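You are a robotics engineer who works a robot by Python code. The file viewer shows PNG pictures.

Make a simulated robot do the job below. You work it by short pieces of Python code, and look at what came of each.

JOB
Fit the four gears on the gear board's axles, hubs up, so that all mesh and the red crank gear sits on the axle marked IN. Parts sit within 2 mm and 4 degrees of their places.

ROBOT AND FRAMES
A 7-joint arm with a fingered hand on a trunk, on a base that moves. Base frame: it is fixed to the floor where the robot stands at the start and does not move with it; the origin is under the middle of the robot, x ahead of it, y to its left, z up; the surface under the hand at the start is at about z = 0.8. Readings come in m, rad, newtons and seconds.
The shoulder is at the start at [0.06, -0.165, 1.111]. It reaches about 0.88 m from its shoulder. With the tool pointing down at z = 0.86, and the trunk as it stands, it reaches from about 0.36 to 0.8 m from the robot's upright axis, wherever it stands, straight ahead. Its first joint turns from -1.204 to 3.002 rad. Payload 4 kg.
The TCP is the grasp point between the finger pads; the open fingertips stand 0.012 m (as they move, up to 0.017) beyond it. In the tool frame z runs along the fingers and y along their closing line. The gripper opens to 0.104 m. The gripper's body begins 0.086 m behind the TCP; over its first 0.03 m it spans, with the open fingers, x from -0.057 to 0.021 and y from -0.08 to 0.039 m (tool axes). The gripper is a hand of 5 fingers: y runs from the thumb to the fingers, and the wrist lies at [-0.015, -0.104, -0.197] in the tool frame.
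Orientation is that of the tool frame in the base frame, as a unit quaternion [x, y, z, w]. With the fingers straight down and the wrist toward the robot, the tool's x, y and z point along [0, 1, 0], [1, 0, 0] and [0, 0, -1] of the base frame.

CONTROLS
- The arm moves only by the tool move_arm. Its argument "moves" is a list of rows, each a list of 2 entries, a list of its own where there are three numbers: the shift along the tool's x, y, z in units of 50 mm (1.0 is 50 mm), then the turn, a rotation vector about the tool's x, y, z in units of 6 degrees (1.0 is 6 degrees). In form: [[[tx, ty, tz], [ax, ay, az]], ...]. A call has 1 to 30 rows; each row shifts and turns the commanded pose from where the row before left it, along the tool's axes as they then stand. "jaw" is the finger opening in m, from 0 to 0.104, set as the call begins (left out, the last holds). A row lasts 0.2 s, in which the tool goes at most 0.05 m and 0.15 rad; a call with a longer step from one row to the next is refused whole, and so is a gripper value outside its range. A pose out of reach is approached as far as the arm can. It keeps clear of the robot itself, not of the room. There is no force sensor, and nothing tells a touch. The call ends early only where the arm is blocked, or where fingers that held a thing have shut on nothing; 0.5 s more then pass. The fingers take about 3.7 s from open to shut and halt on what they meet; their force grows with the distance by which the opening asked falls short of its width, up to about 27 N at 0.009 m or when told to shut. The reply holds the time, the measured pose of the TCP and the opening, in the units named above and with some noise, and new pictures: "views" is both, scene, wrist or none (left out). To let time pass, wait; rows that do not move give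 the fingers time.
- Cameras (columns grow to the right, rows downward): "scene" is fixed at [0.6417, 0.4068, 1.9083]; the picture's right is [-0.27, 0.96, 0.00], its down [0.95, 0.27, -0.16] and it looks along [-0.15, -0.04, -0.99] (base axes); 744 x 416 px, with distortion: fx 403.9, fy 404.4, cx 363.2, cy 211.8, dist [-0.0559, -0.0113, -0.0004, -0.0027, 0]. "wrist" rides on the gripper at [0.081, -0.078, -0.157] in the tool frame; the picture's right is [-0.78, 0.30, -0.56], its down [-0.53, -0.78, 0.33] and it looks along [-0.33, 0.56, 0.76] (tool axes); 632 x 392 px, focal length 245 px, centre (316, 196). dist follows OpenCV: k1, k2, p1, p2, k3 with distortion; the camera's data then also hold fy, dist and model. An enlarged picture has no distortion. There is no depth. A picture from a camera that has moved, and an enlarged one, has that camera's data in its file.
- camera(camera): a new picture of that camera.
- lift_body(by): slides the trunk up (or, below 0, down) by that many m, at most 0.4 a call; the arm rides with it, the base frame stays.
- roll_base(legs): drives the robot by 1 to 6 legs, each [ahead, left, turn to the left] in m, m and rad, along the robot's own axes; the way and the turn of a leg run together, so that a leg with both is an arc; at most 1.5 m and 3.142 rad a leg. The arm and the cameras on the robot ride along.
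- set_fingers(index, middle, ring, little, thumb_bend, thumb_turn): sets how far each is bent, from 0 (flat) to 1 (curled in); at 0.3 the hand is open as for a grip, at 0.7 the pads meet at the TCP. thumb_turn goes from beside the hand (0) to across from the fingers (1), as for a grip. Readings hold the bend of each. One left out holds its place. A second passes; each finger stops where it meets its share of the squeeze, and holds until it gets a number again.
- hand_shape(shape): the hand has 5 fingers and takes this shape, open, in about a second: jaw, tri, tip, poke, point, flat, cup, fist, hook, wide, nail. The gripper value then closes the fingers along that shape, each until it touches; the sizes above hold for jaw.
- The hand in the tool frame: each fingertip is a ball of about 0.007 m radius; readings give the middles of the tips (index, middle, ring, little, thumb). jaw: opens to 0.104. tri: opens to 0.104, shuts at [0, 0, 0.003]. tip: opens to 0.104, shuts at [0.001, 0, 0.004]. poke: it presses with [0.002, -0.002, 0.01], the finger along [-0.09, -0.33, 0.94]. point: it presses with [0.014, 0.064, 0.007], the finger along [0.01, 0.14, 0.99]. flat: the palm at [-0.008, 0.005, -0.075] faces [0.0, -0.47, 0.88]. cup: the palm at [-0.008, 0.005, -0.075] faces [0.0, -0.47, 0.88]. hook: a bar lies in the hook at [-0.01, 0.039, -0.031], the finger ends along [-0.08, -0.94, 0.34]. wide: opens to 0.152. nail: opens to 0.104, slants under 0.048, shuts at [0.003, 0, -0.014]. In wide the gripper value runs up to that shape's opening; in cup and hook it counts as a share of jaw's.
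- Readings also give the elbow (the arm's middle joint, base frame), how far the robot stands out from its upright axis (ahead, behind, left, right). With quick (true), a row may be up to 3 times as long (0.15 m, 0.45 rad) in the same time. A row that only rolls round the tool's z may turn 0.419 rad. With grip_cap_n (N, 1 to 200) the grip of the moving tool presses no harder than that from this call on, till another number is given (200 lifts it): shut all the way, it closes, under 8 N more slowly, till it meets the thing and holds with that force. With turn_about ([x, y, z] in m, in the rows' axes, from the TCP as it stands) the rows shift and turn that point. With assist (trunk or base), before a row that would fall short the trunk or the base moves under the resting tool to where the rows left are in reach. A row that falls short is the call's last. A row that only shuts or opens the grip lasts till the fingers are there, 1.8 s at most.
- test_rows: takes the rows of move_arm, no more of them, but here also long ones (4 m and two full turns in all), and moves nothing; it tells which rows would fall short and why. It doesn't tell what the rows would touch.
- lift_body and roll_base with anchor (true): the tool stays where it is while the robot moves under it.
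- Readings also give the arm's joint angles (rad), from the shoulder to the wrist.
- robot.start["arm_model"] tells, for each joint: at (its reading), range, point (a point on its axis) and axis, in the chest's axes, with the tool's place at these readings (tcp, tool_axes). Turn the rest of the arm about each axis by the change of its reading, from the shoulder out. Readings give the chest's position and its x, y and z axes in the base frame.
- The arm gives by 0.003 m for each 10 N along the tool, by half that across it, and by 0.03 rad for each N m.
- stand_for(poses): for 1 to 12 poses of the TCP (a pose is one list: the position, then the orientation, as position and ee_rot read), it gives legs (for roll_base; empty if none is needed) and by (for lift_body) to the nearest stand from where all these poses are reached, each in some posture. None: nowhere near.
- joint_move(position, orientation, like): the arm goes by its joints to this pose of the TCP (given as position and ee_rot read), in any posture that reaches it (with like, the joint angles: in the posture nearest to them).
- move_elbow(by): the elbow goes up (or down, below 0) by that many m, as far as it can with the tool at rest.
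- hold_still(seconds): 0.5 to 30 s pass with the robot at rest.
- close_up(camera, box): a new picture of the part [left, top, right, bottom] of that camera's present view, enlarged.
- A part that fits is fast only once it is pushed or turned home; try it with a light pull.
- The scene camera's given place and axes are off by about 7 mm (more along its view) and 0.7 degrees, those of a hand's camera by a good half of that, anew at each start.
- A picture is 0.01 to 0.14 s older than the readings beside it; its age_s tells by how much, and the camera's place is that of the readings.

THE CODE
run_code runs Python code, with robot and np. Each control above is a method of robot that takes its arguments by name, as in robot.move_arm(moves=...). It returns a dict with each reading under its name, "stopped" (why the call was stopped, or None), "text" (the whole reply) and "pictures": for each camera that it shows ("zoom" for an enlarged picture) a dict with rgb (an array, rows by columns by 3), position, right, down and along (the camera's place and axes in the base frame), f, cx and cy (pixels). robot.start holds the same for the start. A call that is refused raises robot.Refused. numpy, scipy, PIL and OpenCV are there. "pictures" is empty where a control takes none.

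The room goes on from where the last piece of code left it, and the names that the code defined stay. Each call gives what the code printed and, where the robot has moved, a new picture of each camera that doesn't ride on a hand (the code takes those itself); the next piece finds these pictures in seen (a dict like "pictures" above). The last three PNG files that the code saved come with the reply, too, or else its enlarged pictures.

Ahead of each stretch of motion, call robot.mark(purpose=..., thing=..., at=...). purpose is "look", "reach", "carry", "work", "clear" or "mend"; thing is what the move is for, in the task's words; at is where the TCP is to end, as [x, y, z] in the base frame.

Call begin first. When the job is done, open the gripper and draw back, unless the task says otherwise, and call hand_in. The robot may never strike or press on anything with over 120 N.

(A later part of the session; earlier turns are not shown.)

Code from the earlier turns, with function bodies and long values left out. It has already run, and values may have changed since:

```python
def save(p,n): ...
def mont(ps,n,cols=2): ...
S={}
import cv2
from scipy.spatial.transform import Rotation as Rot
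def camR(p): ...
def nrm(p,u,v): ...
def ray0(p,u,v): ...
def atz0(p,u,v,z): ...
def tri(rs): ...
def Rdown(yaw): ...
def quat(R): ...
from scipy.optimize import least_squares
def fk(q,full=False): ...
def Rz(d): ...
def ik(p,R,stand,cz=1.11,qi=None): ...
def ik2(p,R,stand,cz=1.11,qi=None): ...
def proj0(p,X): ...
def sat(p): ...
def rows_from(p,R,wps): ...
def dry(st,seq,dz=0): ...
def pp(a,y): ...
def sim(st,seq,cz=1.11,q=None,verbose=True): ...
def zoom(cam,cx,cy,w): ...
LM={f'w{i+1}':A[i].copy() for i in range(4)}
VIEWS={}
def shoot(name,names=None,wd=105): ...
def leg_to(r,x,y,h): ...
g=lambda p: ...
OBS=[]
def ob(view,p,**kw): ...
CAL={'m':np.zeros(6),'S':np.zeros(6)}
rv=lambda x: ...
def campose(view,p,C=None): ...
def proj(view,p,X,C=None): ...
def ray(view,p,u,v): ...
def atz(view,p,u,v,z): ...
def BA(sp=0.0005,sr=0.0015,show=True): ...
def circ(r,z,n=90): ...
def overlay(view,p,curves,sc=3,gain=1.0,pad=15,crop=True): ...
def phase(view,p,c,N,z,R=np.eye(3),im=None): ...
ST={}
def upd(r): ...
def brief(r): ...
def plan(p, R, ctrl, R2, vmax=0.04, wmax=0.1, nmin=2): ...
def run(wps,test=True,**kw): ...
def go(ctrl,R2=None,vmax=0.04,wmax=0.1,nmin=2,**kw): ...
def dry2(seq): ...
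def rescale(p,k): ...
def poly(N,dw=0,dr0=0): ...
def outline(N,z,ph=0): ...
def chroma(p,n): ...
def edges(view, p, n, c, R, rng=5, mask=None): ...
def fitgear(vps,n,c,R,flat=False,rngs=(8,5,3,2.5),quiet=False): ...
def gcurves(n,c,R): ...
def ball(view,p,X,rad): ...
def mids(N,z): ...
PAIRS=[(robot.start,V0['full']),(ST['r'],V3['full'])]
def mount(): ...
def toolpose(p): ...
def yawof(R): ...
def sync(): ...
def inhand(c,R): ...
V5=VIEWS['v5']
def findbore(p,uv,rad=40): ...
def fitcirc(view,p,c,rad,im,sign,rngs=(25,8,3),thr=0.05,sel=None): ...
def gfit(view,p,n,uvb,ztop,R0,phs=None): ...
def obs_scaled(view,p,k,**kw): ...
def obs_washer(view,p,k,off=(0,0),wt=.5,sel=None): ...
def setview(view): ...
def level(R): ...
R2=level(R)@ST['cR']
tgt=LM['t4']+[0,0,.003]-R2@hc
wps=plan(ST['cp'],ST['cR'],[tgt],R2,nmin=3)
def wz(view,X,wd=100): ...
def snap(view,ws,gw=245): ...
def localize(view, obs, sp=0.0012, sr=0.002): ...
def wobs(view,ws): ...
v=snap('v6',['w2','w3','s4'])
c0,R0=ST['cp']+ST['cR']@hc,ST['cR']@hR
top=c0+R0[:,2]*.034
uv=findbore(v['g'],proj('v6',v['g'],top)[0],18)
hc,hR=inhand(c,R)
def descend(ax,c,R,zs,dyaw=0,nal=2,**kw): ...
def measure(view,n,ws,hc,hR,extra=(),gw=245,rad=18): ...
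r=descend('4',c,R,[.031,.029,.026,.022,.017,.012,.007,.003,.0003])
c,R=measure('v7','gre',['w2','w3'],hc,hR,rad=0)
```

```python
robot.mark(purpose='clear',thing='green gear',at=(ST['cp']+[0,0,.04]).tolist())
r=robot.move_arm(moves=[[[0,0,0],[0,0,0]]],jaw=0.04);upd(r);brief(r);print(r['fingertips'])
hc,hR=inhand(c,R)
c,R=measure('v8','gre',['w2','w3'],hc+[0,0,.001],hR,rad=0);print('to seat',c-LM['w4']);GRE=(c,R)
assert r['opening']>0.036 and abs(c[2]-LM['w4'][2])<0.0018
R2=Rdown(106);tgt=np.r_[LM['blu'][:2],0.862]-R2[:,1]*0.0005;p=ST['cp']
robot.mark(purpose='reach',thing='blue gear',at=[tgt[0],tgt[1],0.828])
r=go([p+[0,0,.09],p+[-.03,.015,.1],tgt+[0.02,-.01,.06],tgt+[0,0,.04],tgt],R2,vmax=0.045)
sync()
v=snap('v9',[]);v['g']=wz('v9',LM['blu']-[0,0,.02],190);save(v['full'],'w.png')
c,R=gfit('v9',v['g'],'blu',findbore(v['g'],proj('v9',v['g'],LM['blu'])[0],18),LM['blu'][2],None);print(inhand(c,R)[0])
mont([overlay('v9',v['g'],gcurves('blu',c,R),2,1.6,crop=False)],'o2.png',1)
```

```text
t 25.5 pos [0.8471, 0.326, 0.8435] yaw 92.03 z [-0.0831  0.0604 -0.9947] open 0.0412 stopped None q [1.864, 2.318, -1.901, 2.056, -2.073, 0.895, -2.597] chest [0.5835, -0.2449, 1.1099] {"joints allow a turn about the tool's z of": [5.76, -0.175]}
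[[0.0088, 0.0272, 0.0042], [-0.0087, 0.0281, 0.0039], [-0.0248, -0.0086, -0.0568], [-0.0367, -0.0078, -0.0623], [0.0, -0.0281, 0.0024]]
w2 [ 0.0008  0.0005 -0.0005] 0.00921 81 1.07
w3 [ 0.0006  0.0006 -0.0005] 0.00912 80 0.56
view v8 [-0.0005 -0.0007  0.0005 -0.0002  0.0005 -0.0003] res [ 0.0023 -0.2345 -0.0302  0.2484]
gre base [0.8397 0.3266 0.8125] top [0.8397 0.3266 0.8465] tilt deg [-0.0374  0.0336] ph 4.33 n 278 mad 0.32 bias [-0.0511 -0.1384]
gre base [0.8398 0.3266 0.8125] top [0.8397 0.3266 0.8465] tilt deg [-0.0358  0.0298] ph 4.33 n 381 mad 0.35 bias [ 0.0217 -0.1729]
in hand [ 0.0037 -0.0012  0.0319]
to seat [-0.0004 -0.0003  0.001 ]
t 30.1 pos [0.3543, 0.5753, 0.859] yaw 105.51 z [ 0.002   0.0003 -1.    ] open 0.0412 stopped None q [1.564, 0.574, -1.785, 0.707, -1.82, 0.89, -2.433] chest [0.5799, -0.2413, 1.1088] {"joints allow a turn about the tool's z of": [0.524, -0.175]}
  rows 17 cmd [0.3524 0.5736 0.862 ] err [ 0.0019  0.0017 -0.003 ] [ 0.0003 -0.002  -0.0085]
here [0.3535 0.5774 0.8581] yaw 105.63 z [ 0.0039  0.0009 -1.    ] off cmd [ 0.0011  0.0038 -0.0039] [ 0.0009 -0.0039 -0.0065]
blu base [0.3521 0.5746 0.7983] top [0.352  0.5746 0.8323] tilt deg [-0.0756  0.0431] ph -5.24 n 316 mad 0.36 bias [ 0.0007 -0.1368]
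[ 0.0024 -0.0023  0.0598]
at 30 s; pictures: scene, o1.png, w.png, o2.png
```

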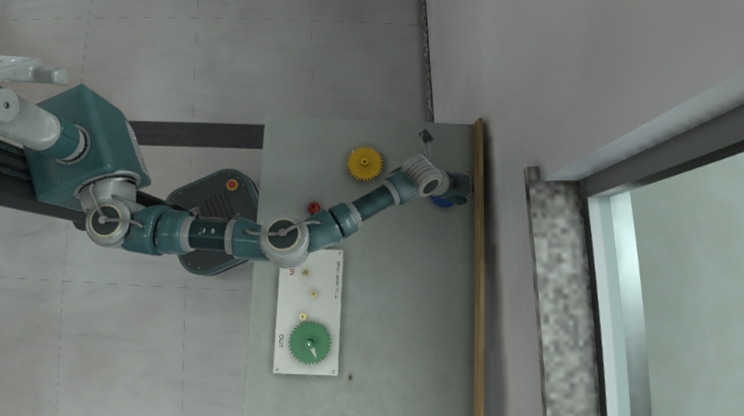

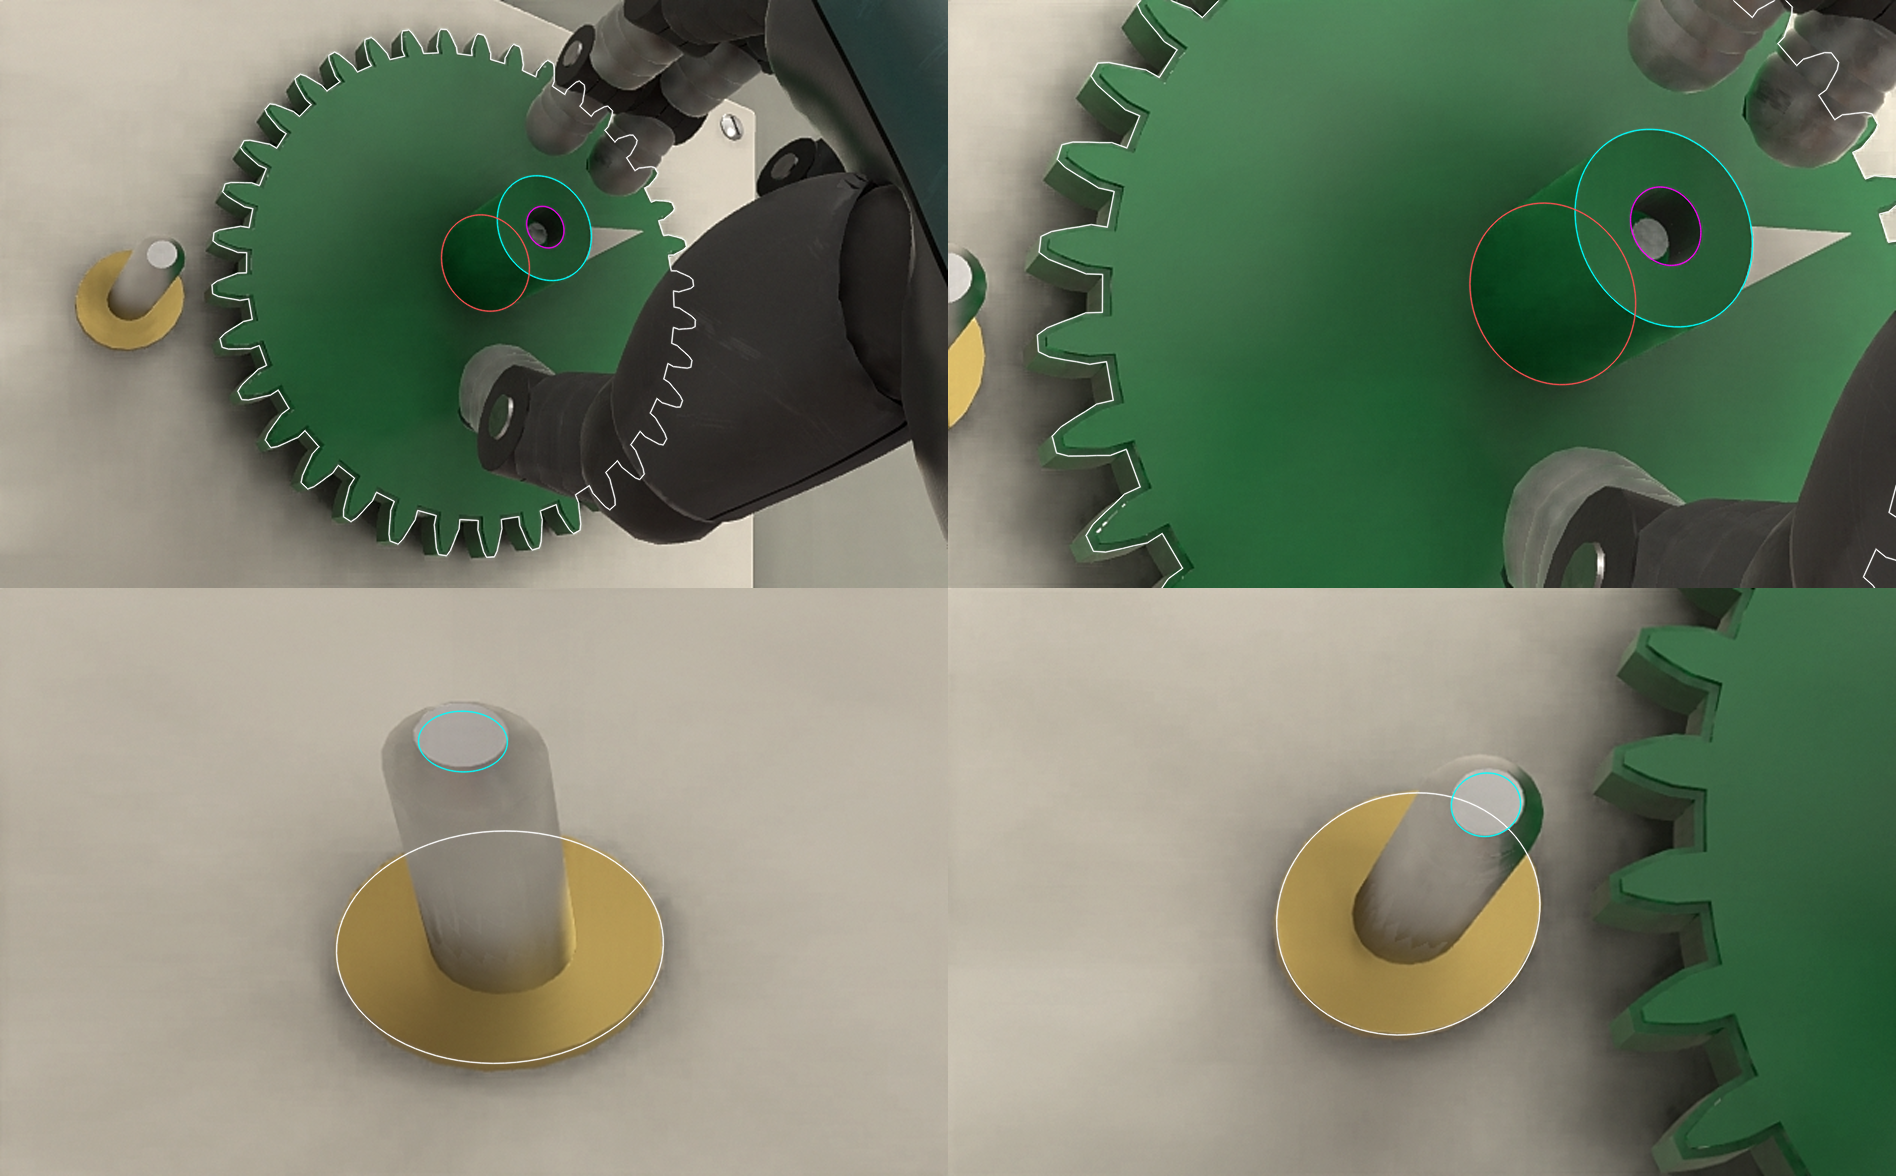

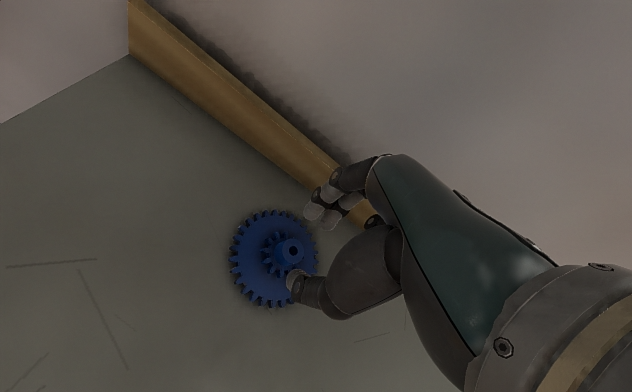

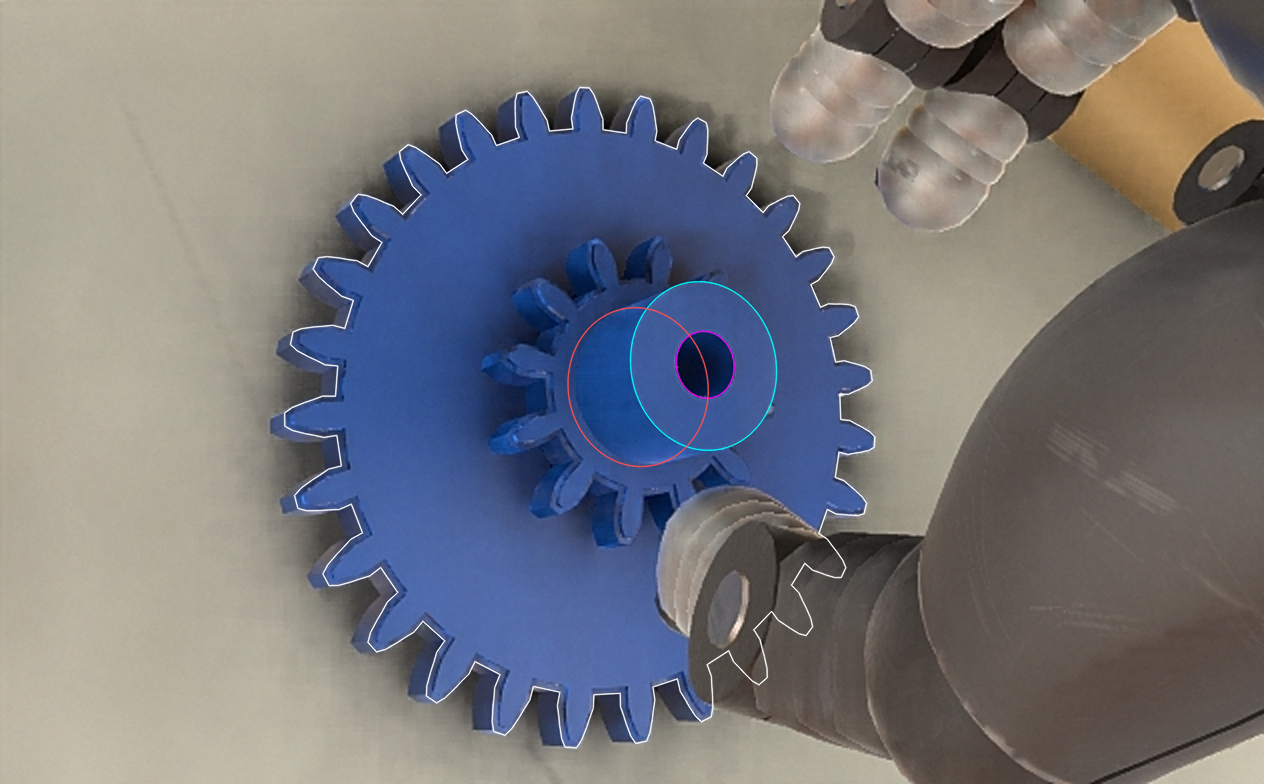

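```python
BLU0=(c,R)
R2=Rdown(106);tgt=c-R2@np.array([-0.0002,-0.0005,0.0307])
r=go([np.r_[tgt[:2],0.847],tgt],R2,vmax=0.012)
r=robot.move_arm(moves=[[[0,0,0],[0,0,0]]],jaw=0.0125,grip_cap_n=14);upd(r);brief(r);print(r['fingertips'])
sync()
v=snap('v10',[],200);save(v['full'],'w.png')
c,R=gfit('v10',v['g'],'blu',findbore(v['g'],proj('v10',v['g'],c+[0,0,.034])[0],18),c[2]+.034,None);hc,hR=inhand(c,R);print(hc)
mont([overlay('v10',v['g'],gcurves('blu',c,R),2,1.4,crop=False)],'o2.png',1)
```

```text
t 31.3 pos [0.3523, 0.5723, 0.8307] yaw 106.21 z [ 0.0042 -0.0014 -1.    ] open 0.0412 stopped None q [1.517, 0.562, -1.789, 0.689, -1.827, 0.845, -2.424] chest [0.5797, -0.2412, 1.1088] {"joints allow a turn about the tool's z of": [0.524, -0.175]}
  rows 4 cmd [0.3517 0.575  0.829 ] err [ 0.0006 -0.0027  0.0017] [-0.0014 -0.0042  0.0037]
t 32.8 pos [0.3524, 0.5722, 0.8307] yaw 106.21 z [ 0.004   0.0006 -1.    ] open 0.0161 stopped None q [1.517, 0.562, -1.789, 0.691, -1.829, 0.845, -2.424] chest [0.5797, -0.2412, 1.1088] {"joints allow a turn about the tool's z of": [0.524, -0.175]}
[[0.0096, 0.0127, 0.0026], [-0.0094, 0.0151, 0.0032], [-0.0252, -0.0068, -0.0626], [-0.0364, -0.007, -0.0674], [0.0011, -0.0145, 0.002]]
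here [0.3515 0.573  0.8303] yaw 106.10 z [ 0.0035 -0.001  -1.    ] off cmd [-0.0003 -0.002   0.0013] [-0.001  -0.0035  0.0017]
blu base [0.3518 0.5739 0.799 ] top [0.3519 0.5739 0.833 ] tilt deg [ 0.1355 -0.0009] ph 5.29 n 239 mad 0.29 bias [-0.0067 -0.1422]
[-0.0004  0.0008  0.0313]
at 33 s; pictures: scene, w.png, o2.png
```

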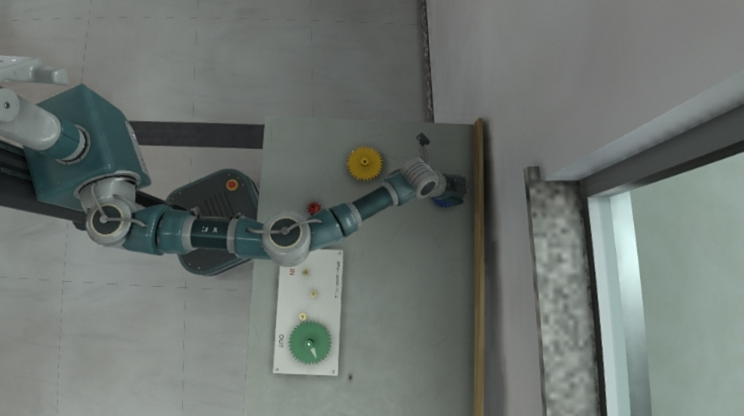

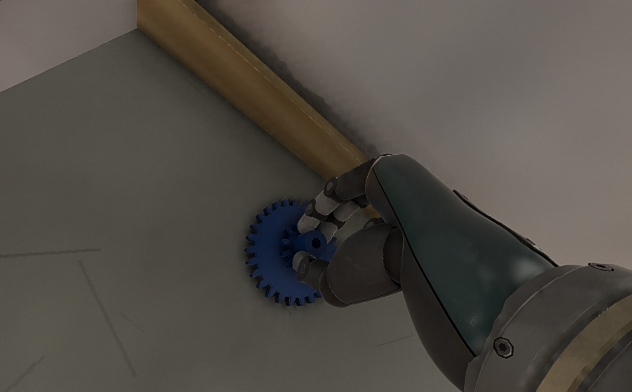

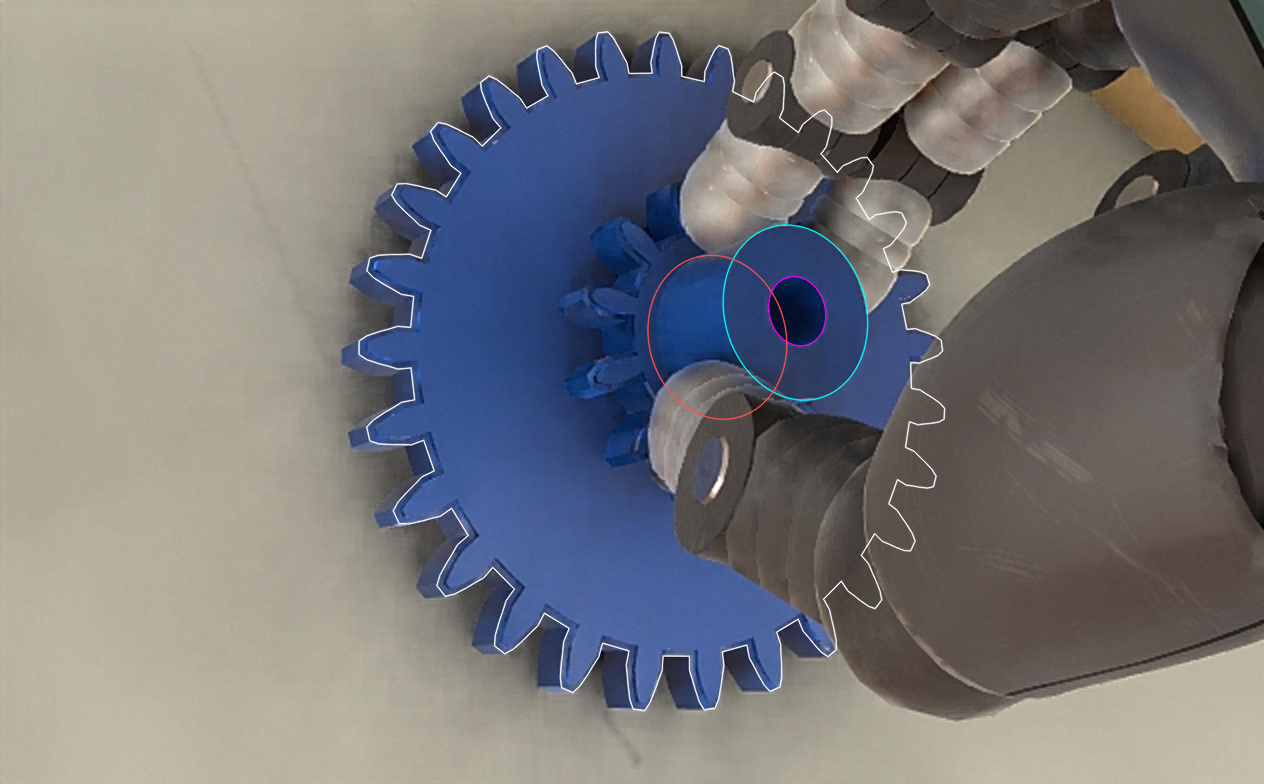

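```python
R2=Rdown(96);tgt=LM['t2']+[0,0,.008]-R2@hc;p=ST['cp']
robot.mark(purpose='carry',thing='blue gear to the second axle',at=(LM['w2']-R2@hc).tolist())
r=go([p+[0,0,.075],p+[0.03,-0.02,.08],tgt+[-.01,.008,.035],tgt+[0,0,.03],tgt],R2,vmax=0.035)
print(r['fingertips'])
c,R=measure('v11','blu',['w1'],hc,hR,extra=('s1','s2'),gw=200);print('to tip',c-LM['t2'])
v=VIEWS['v11'];mont([v['w1'],v['s1'],v['s2']],'a.png',3)
```

```text
t 37.3 pos [0.7177, 0.2971, 0.8809] yaw 96.19 z [-0.0056 -0.0083 -1.    ] open 0.0145 stopped None q [1.838, 2.054, -1.866, 2.325, -2.206, 1.208, -2.189] chest [0.5832, -0.2428, 1.1117] {"joints allow a turn about the tool's z of": [1.396, -0.524]}
  rows 17 cmd [0.7163 0.2985 0.8805] err [ 0.0014 -0.0014  0.0004] [-0.0083  0.0056  0.0033]
[[0.0086, 0.0127, 0.0042], [-0.009, 0.0128, 0.0039], [-0.0252, -0.004, -0.0661], [-0.0369, -0.0048, -0.0708], [0.0006, -0.015, 0.0036]]
w1 [-0.0013  0.0004 -0.0005] 0.009 80 0.33
view v11 [ 0.0011 -0.0003  0.0001 -0.0002 -0.0007 -0.0002] res [0.0665 0.0829]
blu base [0.7169 0.2979 0.848 ] top [0.7171 0.2985 0.8819] tilt deg [0.3711 0.9232] ph -4.65 n 243 mad 0.21 bias [ 0.0201 -0.2242]
blu base [0.7169 0.298  0.8479] top [0.7172 0.2985 0.8819] tilt deg [0.4118 0.9237] ph -4.65 n 390 mad 0.25 bias [ 0.0748 -0.2569]
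in hand [-0.0012 -0.0001  0.0321]
to tip [ 0.0003 -0.0014  0.0068]
at 37 s; pictures: scene, w.png, o1.png, a.png
```

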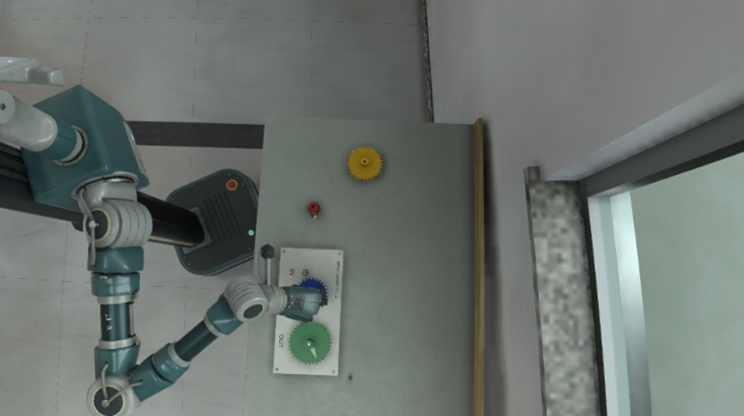

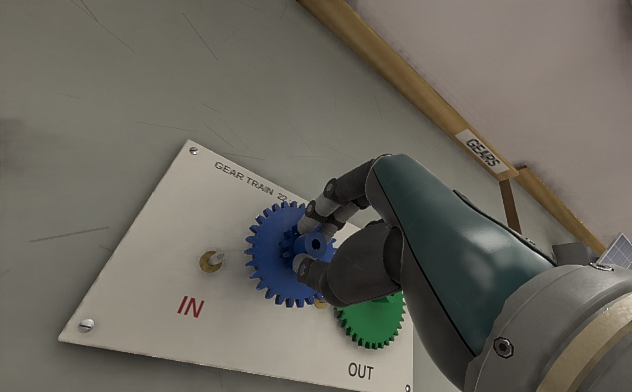

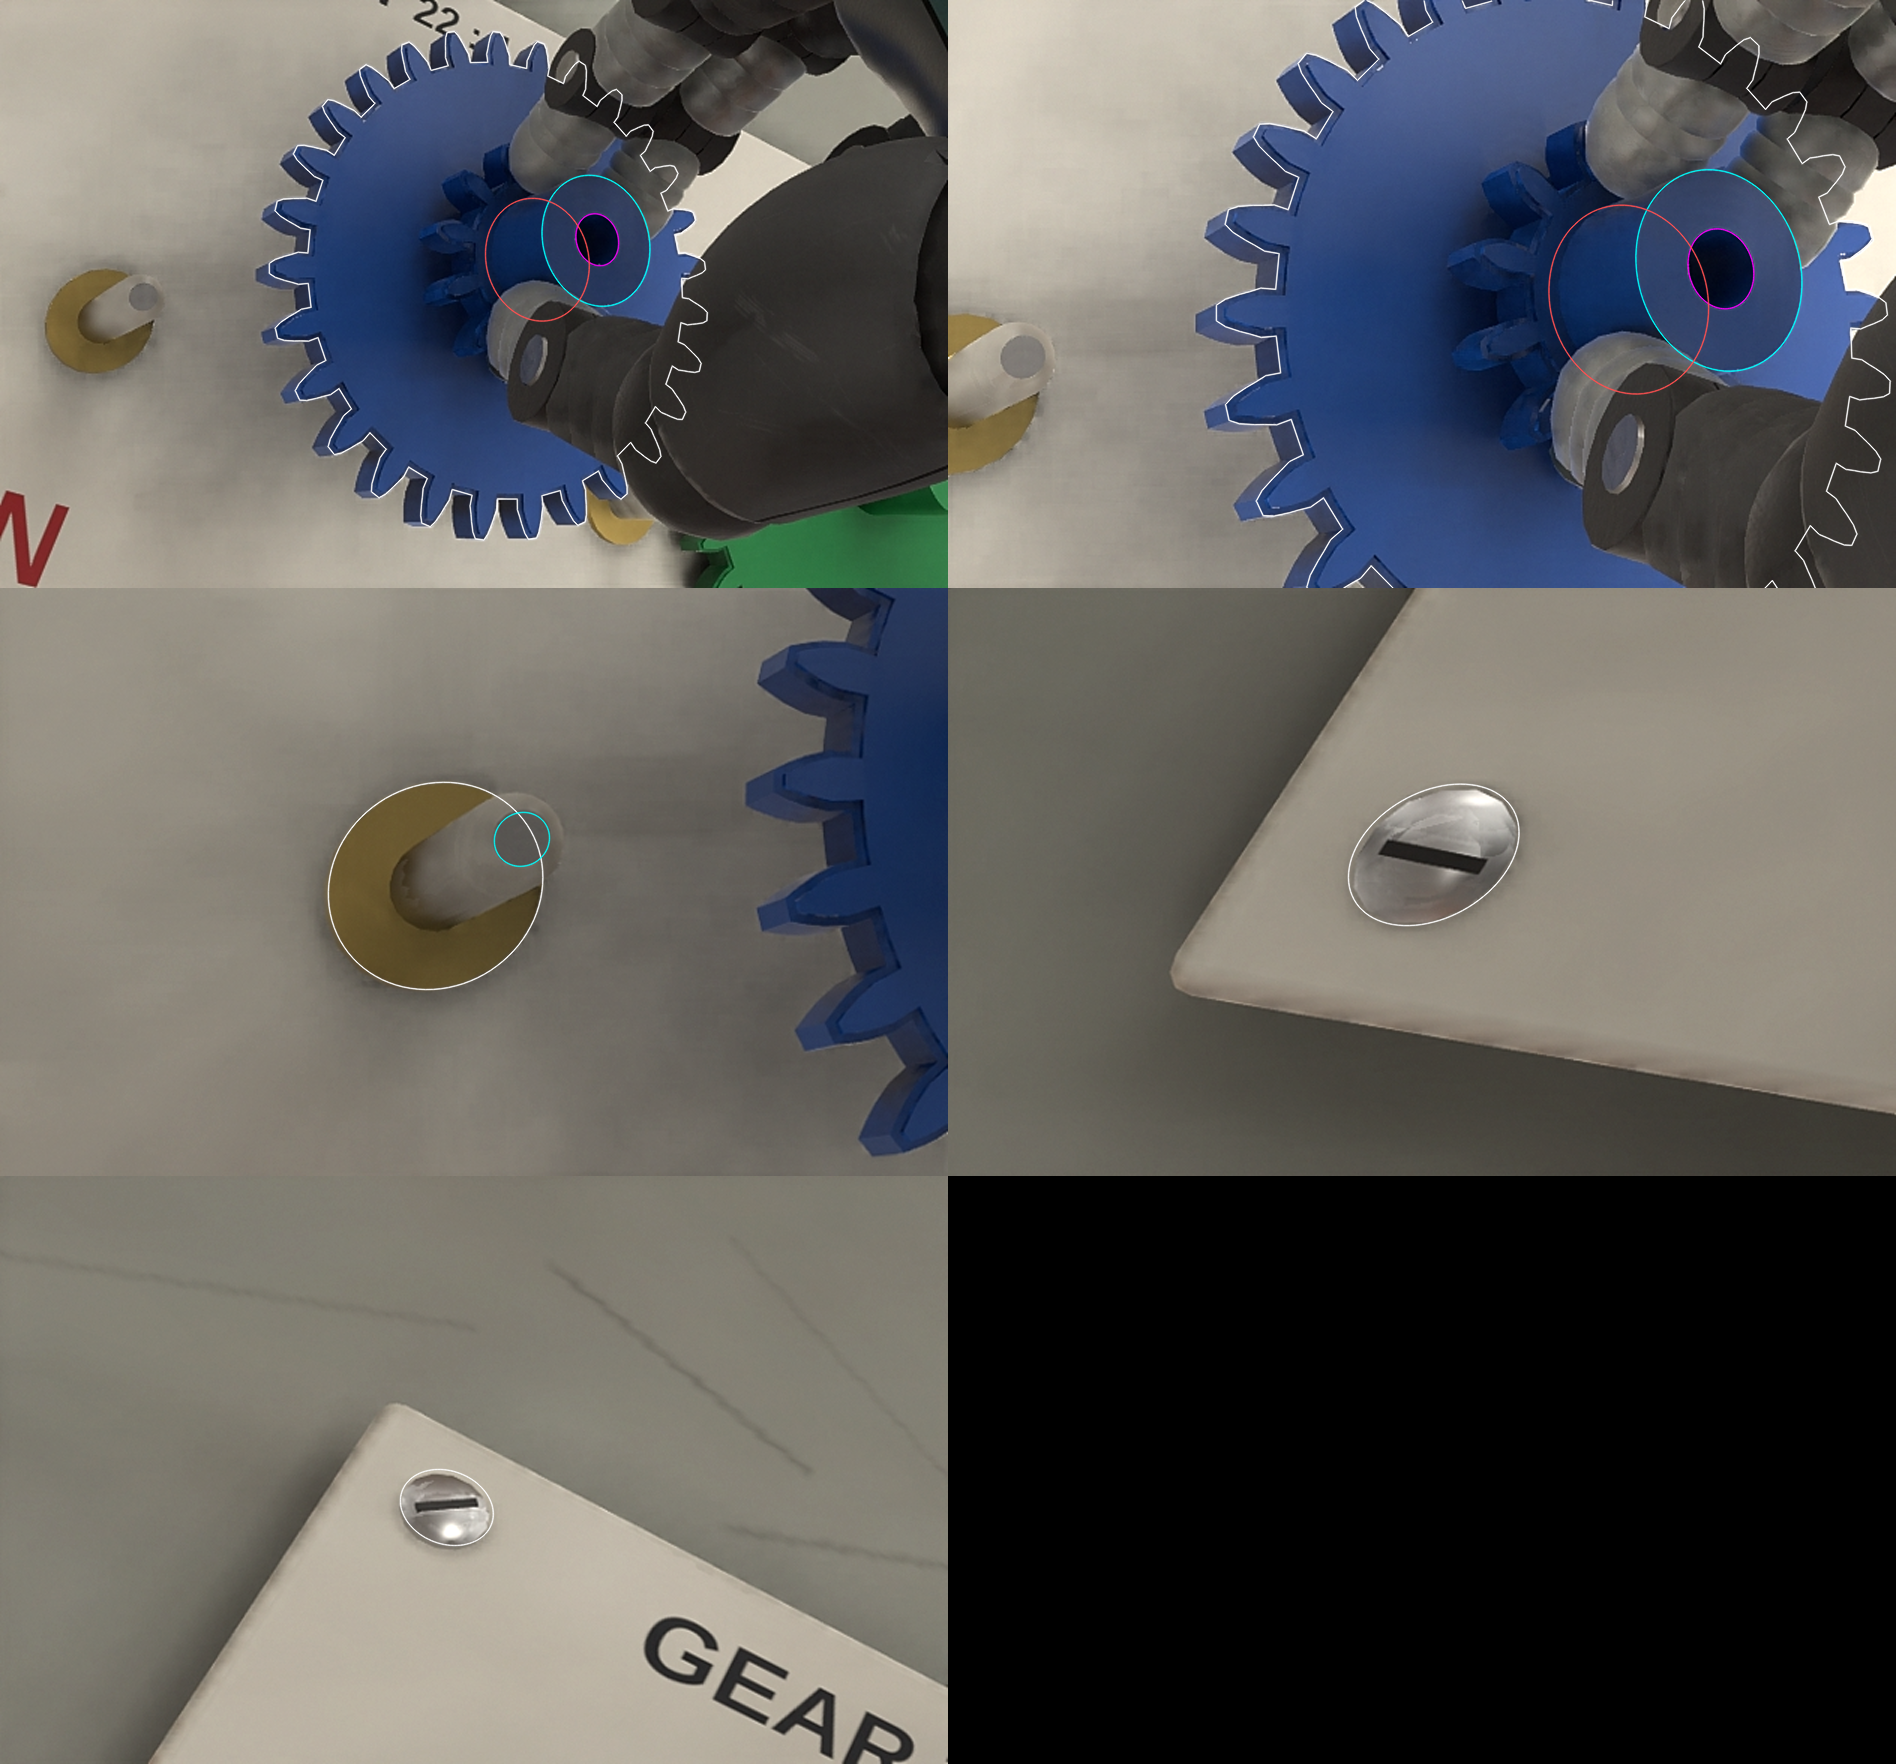

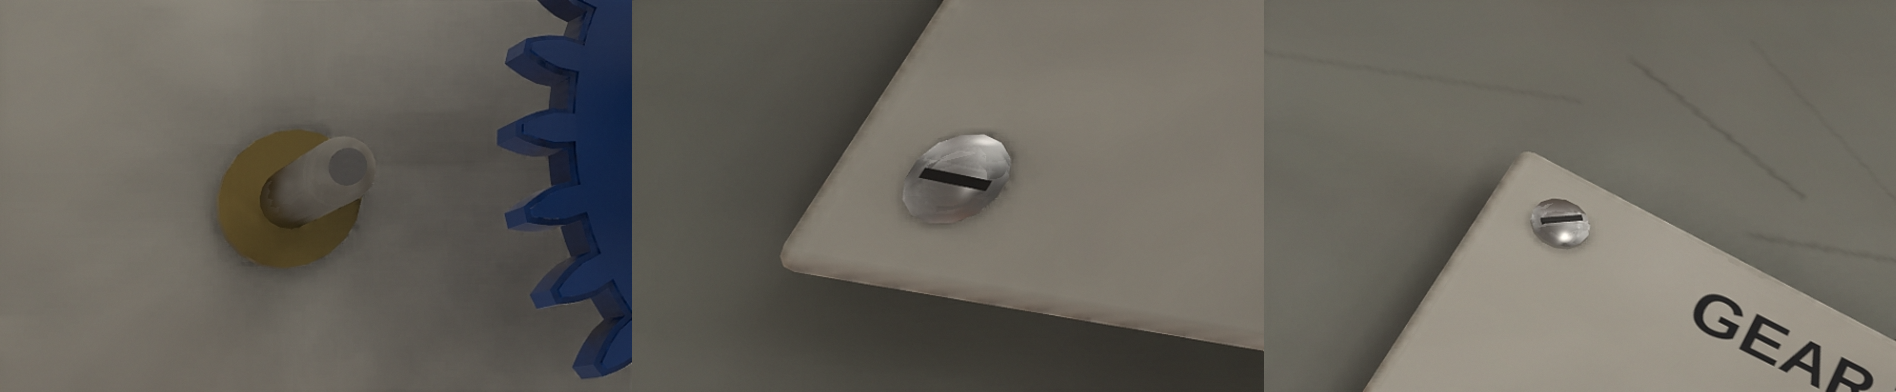

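```python
hc,hR=inhand(c,R)
r=descend('2',c,R,[.034,.0315])
c,R=measure('v12','blu',['w1'],hc,hR,extra=('s1',),gw=200);print('to tip',c-LM['t2'])
assert np.linalg.norm((c-LM['t2'])[:2])<0.0012
hc,hR=inhand(c,R)
r=descend('2',c,R,[.0305,.028,.025,.021,.016,.011,.006,.0025,.0005]);print(r['fingertips'])
c,R=measure('v13','blu',['w1'],hc,hR,extra=('s1',),gw=200,rad=0);print('to seat',c-LM['w2'])
```

```text
t 38.3 pos [0.7165, 0.2983, 0.8752] yaw 95.96 z [ 0.0034  0.0122 -0.9999] open 0.0145 stopped None q [1.827, 2.051, -1.887, 2.334, -2.255, 1.192, -2.164] chest [0.5833, -0.2429, 1.1117] {"joints allow a turn about the tool's z of": [5.585, -0.524]}
  rows 2 cmd [0.7153 0.2991 0.8751] err [ 0.0012 -0.0008  0.0001] [ 0.0051  0.0004 -0.0039]
w1 [-0.0007 -0.0007 -0.0005] 0.009 80 0.43
view v12 [ 0.0006  0.0006  0.0002  0.0004 -0.0004 -0.    ] res [ 0.0701 -0.0081]
blu base [0.7167 0.3004 0.842 ] top [0.7166 0.3002 0.876 ] tilt deg [-0.0943 -0.3054] ph -4.71 n 244 mad 0.19 bias [ 0.0278 -0.194 ]
blu base [0.7166 0.3003 0.8421] top [0.7166 0.3002 0.8761] tilt deg [-0.0795 -0.3119] ph -4.71 n 390 mad 0.25 bias [ 0.0607 -0.2555]
in hand [-0.0012 -0.0001  0.0321]
to tip [0.     0.001  0.0009]
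t 40.5 pos [0.7164, 0.2984, 0.846] yaw 95.96 z [ 0.0034  0.0122 -0.9999] open 0.0144 stopped None q [1.82, 2.047, -1.988, 2.314, -2.344, 1.121, -2.117] chest [0.5828, -0.2427, 1.1114] {"joints allow a turn about the tool's z of": [5.585, -0.524]}
  rows 9 cmd [0.7153 0.2991 0.8441] err [ 0.0011 -0.0007  0.0019] [ 0.005   0.0003 -0.0027]
[[0.0086, 0.0127, 0.0042], [-0.009, 0.0128, 0.0039], [-0.0252, -0.004, -0.0661], [-0.0369, -0.0048, -0.0708], [-0.0003, -0.0149, 0.0032]]
w1 [-0.0007  0.0003 -0.0005] 0.00909 80 0.69
view v13 [ 0.0006 -0.0003  0.     -0.0001 -0.0003 -0.0001] res [0.0316 0.0458]
blu base [0.7165 0.2995 0.8123] top [0.7168 0.2997 0.8463] tilt deg [0.5403 0.2994] ph 4.48 n 222 mad 0.29 bias [-0.0772 -0.0196]
blu base [0.7164 0.2994 0.8125] top [0.7167 0.2996 0.8465] tilt deg [0.5556 0.3204] ph 4.49 n 346 mad 0.38 bias [ 0.0018 -0.1191]
in hand [-0.0002 -0.0003  0.0321]
to seat [-0.0002  0.0001  0.001 ]
at 41 s; pictures: scene, w.png, o1.png
```

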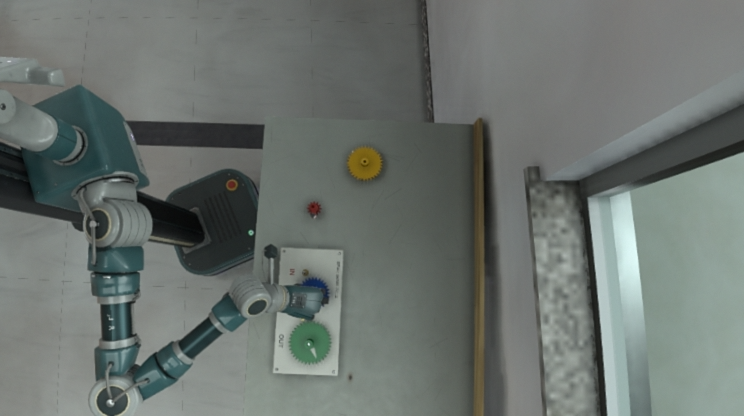

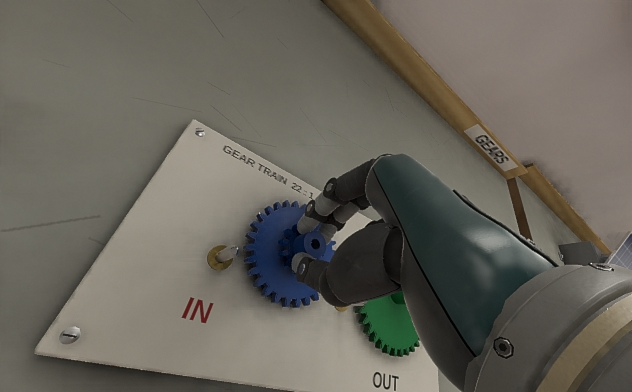

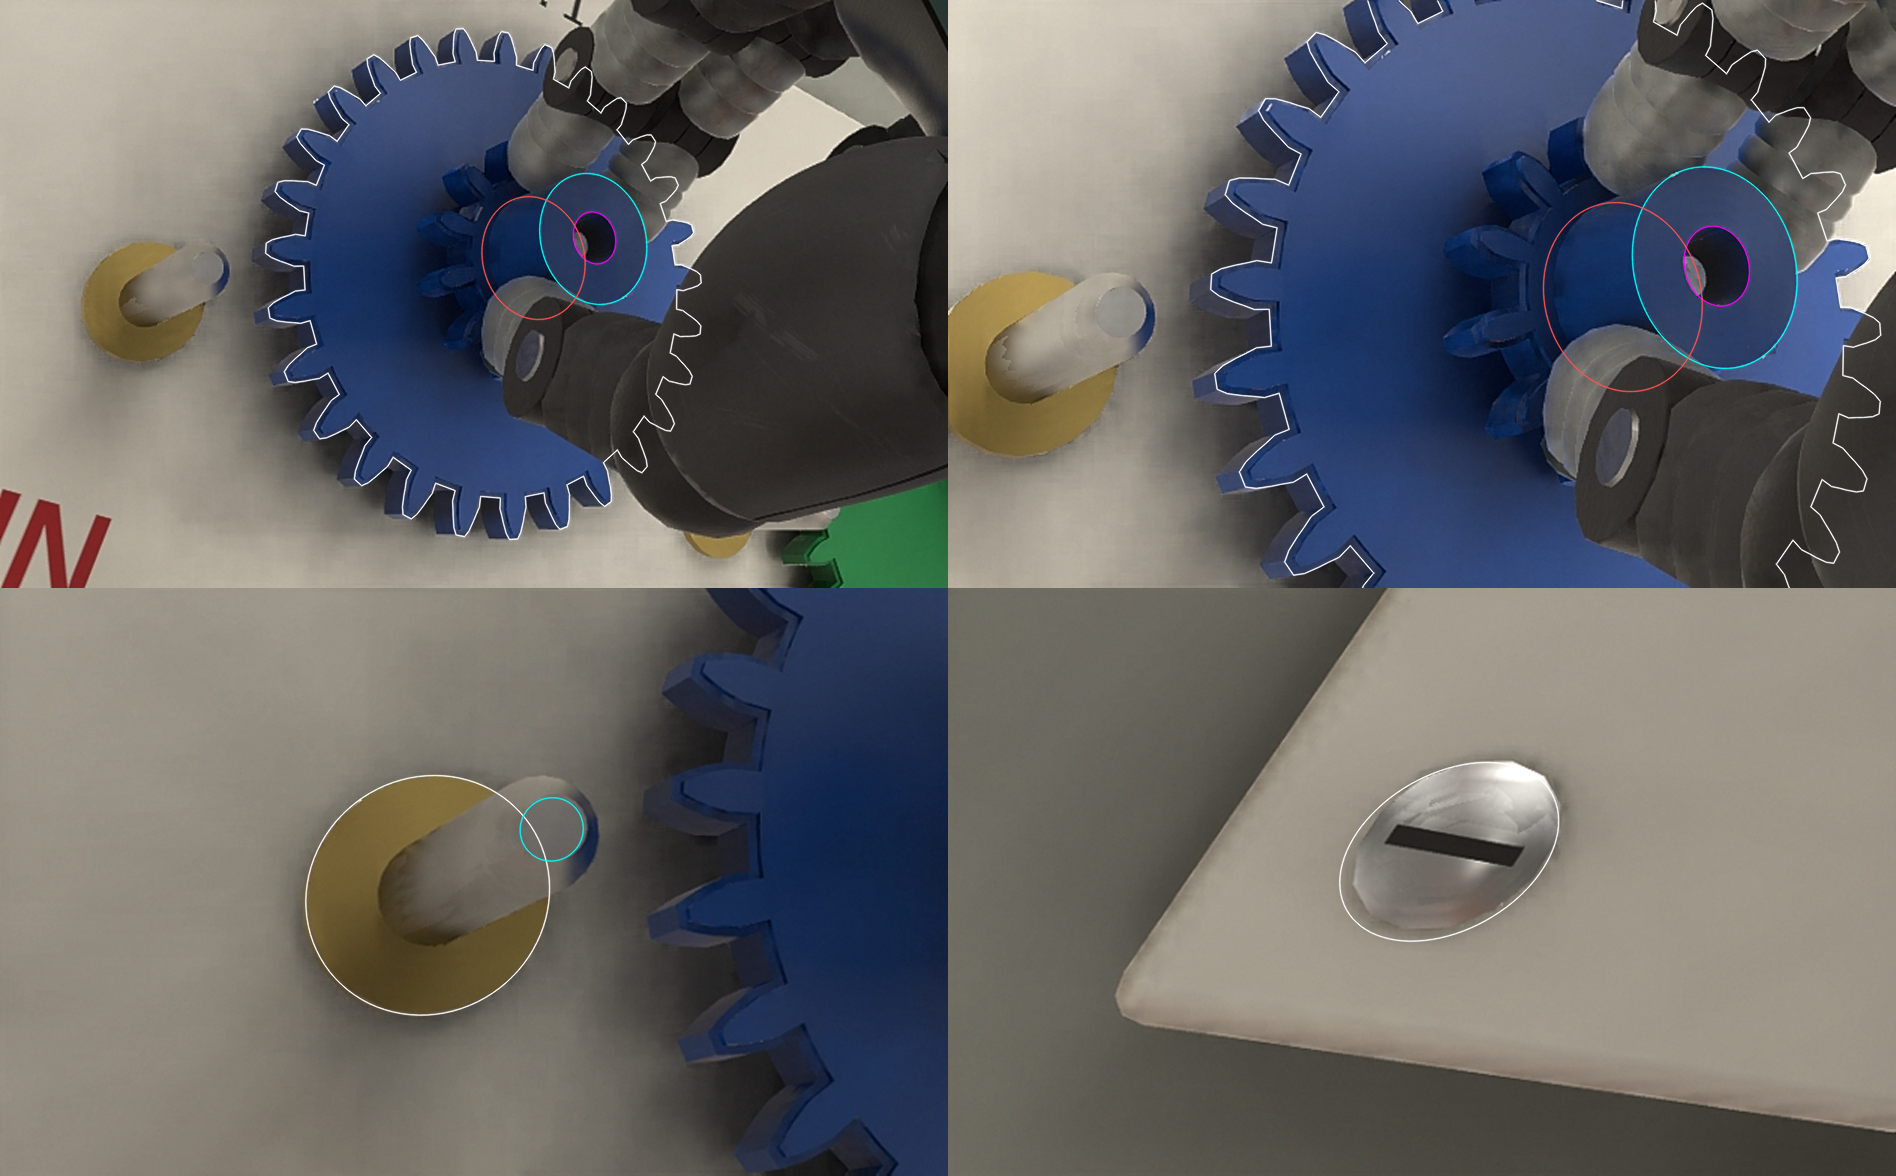

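```python
robot.mark(purpose='clear',thing='blue gear',at=(ST['cp']+[0,0,.04]).tolist())
r=robot.move_arm(moves=[[[0,0,0],[0,0,0]]],jaw=0.038);upd(r);brief(r)
hc,hR=inhand(c,R)
c,R=measure('v14','blu',['w1'],hc+[0,0,.001],hR,gw=200,rad=0);print('to seat',c-LM['w2']);BLU=(c,R)
assert r['opening']>0.034 and abs(c[2]-LM['w2'][2])<0.0015
R2=Rdown(114);tgt=np.r_[LM['yel'][:2],0.86]+[-.001,-.002,0];p=ST['cp']
robot.mark(purpose='reach',thing='yellow gear',at=[tgt[0],tgt[1],0.829])
r=go([p+[0,0,.085],p+[-.03,.003,.09],tgt+[0.02,0,.055],tgt+[0,0,.035],tgt],R2,vmax=0.04)
sync()
v=snap('v15',[]);v['g']=wz('v15',LM['yel']-[0,0,.015],210);v['h']=wz('v15',LM['yel']-[0,0,.005],60);save(v['full'],'w.png')
c,R=gfit('v15',v['g'],'yel',findbore(v['g'],proj('v15',v['g'],LM['yel'])[0],18),LM['yel'][2],None);print(inhand(c,R)[0]);YEL0=(c,R)
S['b1']=zoom('scene',312,295,90);S['g1']=zoom('scene',311,340,90)
mont([overlay('v15',v['g'],gcurves('yel',c,R),1.5,1.3,crop=False),cv2.resize(v['h']['rgb'],None,fx=1.5,fy=1.5),S['b1'],S['g1']],'o2.png',2)
```

```text
t 42.3 pos [0.7186, 0.2983, 0.8448] yaw 95.96 z [ 0.0034  0.0122 -0.9999] open 0.0369 stopped None q [1.819, 2.047, -1.99, 2.314, -2.346, 1.117, -2.117] chest [0.5828, -0.2426, 1.1114] {"joints allow a turn about the tool's z of": [5.585, -0.524]}
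w1 [ 0.0006 -0.0001 -0.0005] 0.00909 80 0.93
view v14 [-0.0005  0.0001 -0.0001  0.      0.0003  0.0001] res [-0.0302 -0.0284]
blu base [0.7168 0.2995 0.8114] top [0.7168 0.2996 0.8454] tilt deg [0.126  0.1745] ph 5.69 n 239 mad 0.36 bias [-0.0332 -0.0099]
blu base [0.7167 0.2995 0.8115] top [0.7168 0.2995 0.8455] tilt deg [0.0707 0.1129] ph 5.70 n 387 mad 0.38 bias [-0.0266 -0.0778]
in hand [-0.0002 -0.0008  0.0323]
to seat [ 0.0001  0.0001 -0.    ]
t 46.2 pos [0.3308, 0.3333, 0.8629] yaw 113.90 z [ 0.0008 -0.0039 -1.    ] open 0.0371 stopped None q [1.688, 0.834, -1.873, 1.801, -2.197, 1.18, -1.716] chest [0.5813, -0.2421, 1.1097] {"joints allow a turn about the tool's z of": [5.236, -0.698]}
  rows 14 cmd [0.3327 0.3355 0.86  ] err [-0.0019 -0.0022  0.0029] [-0.0039 -0.0008 -0.0017]
here [0.332  0.3345 0.8611] yaw 113.97 z [-0.0013 -0.0046 -1.    ] off cmd [-0.0007 -0.0011  0.0011] [-0.0046  0.0013 -0.0006]
yel base [0.3346 0.3357 0.7981] top [0.3347 0.3357 0.8321] tilt deg [0.2101 0.0383] ph 1.84 n 310 mad 0.25 bias [0.016  0.0058]
[-0.003   0.0003  0.0629]
at 46 s; pictures: scene, o1.png, w.png, o2.png
```

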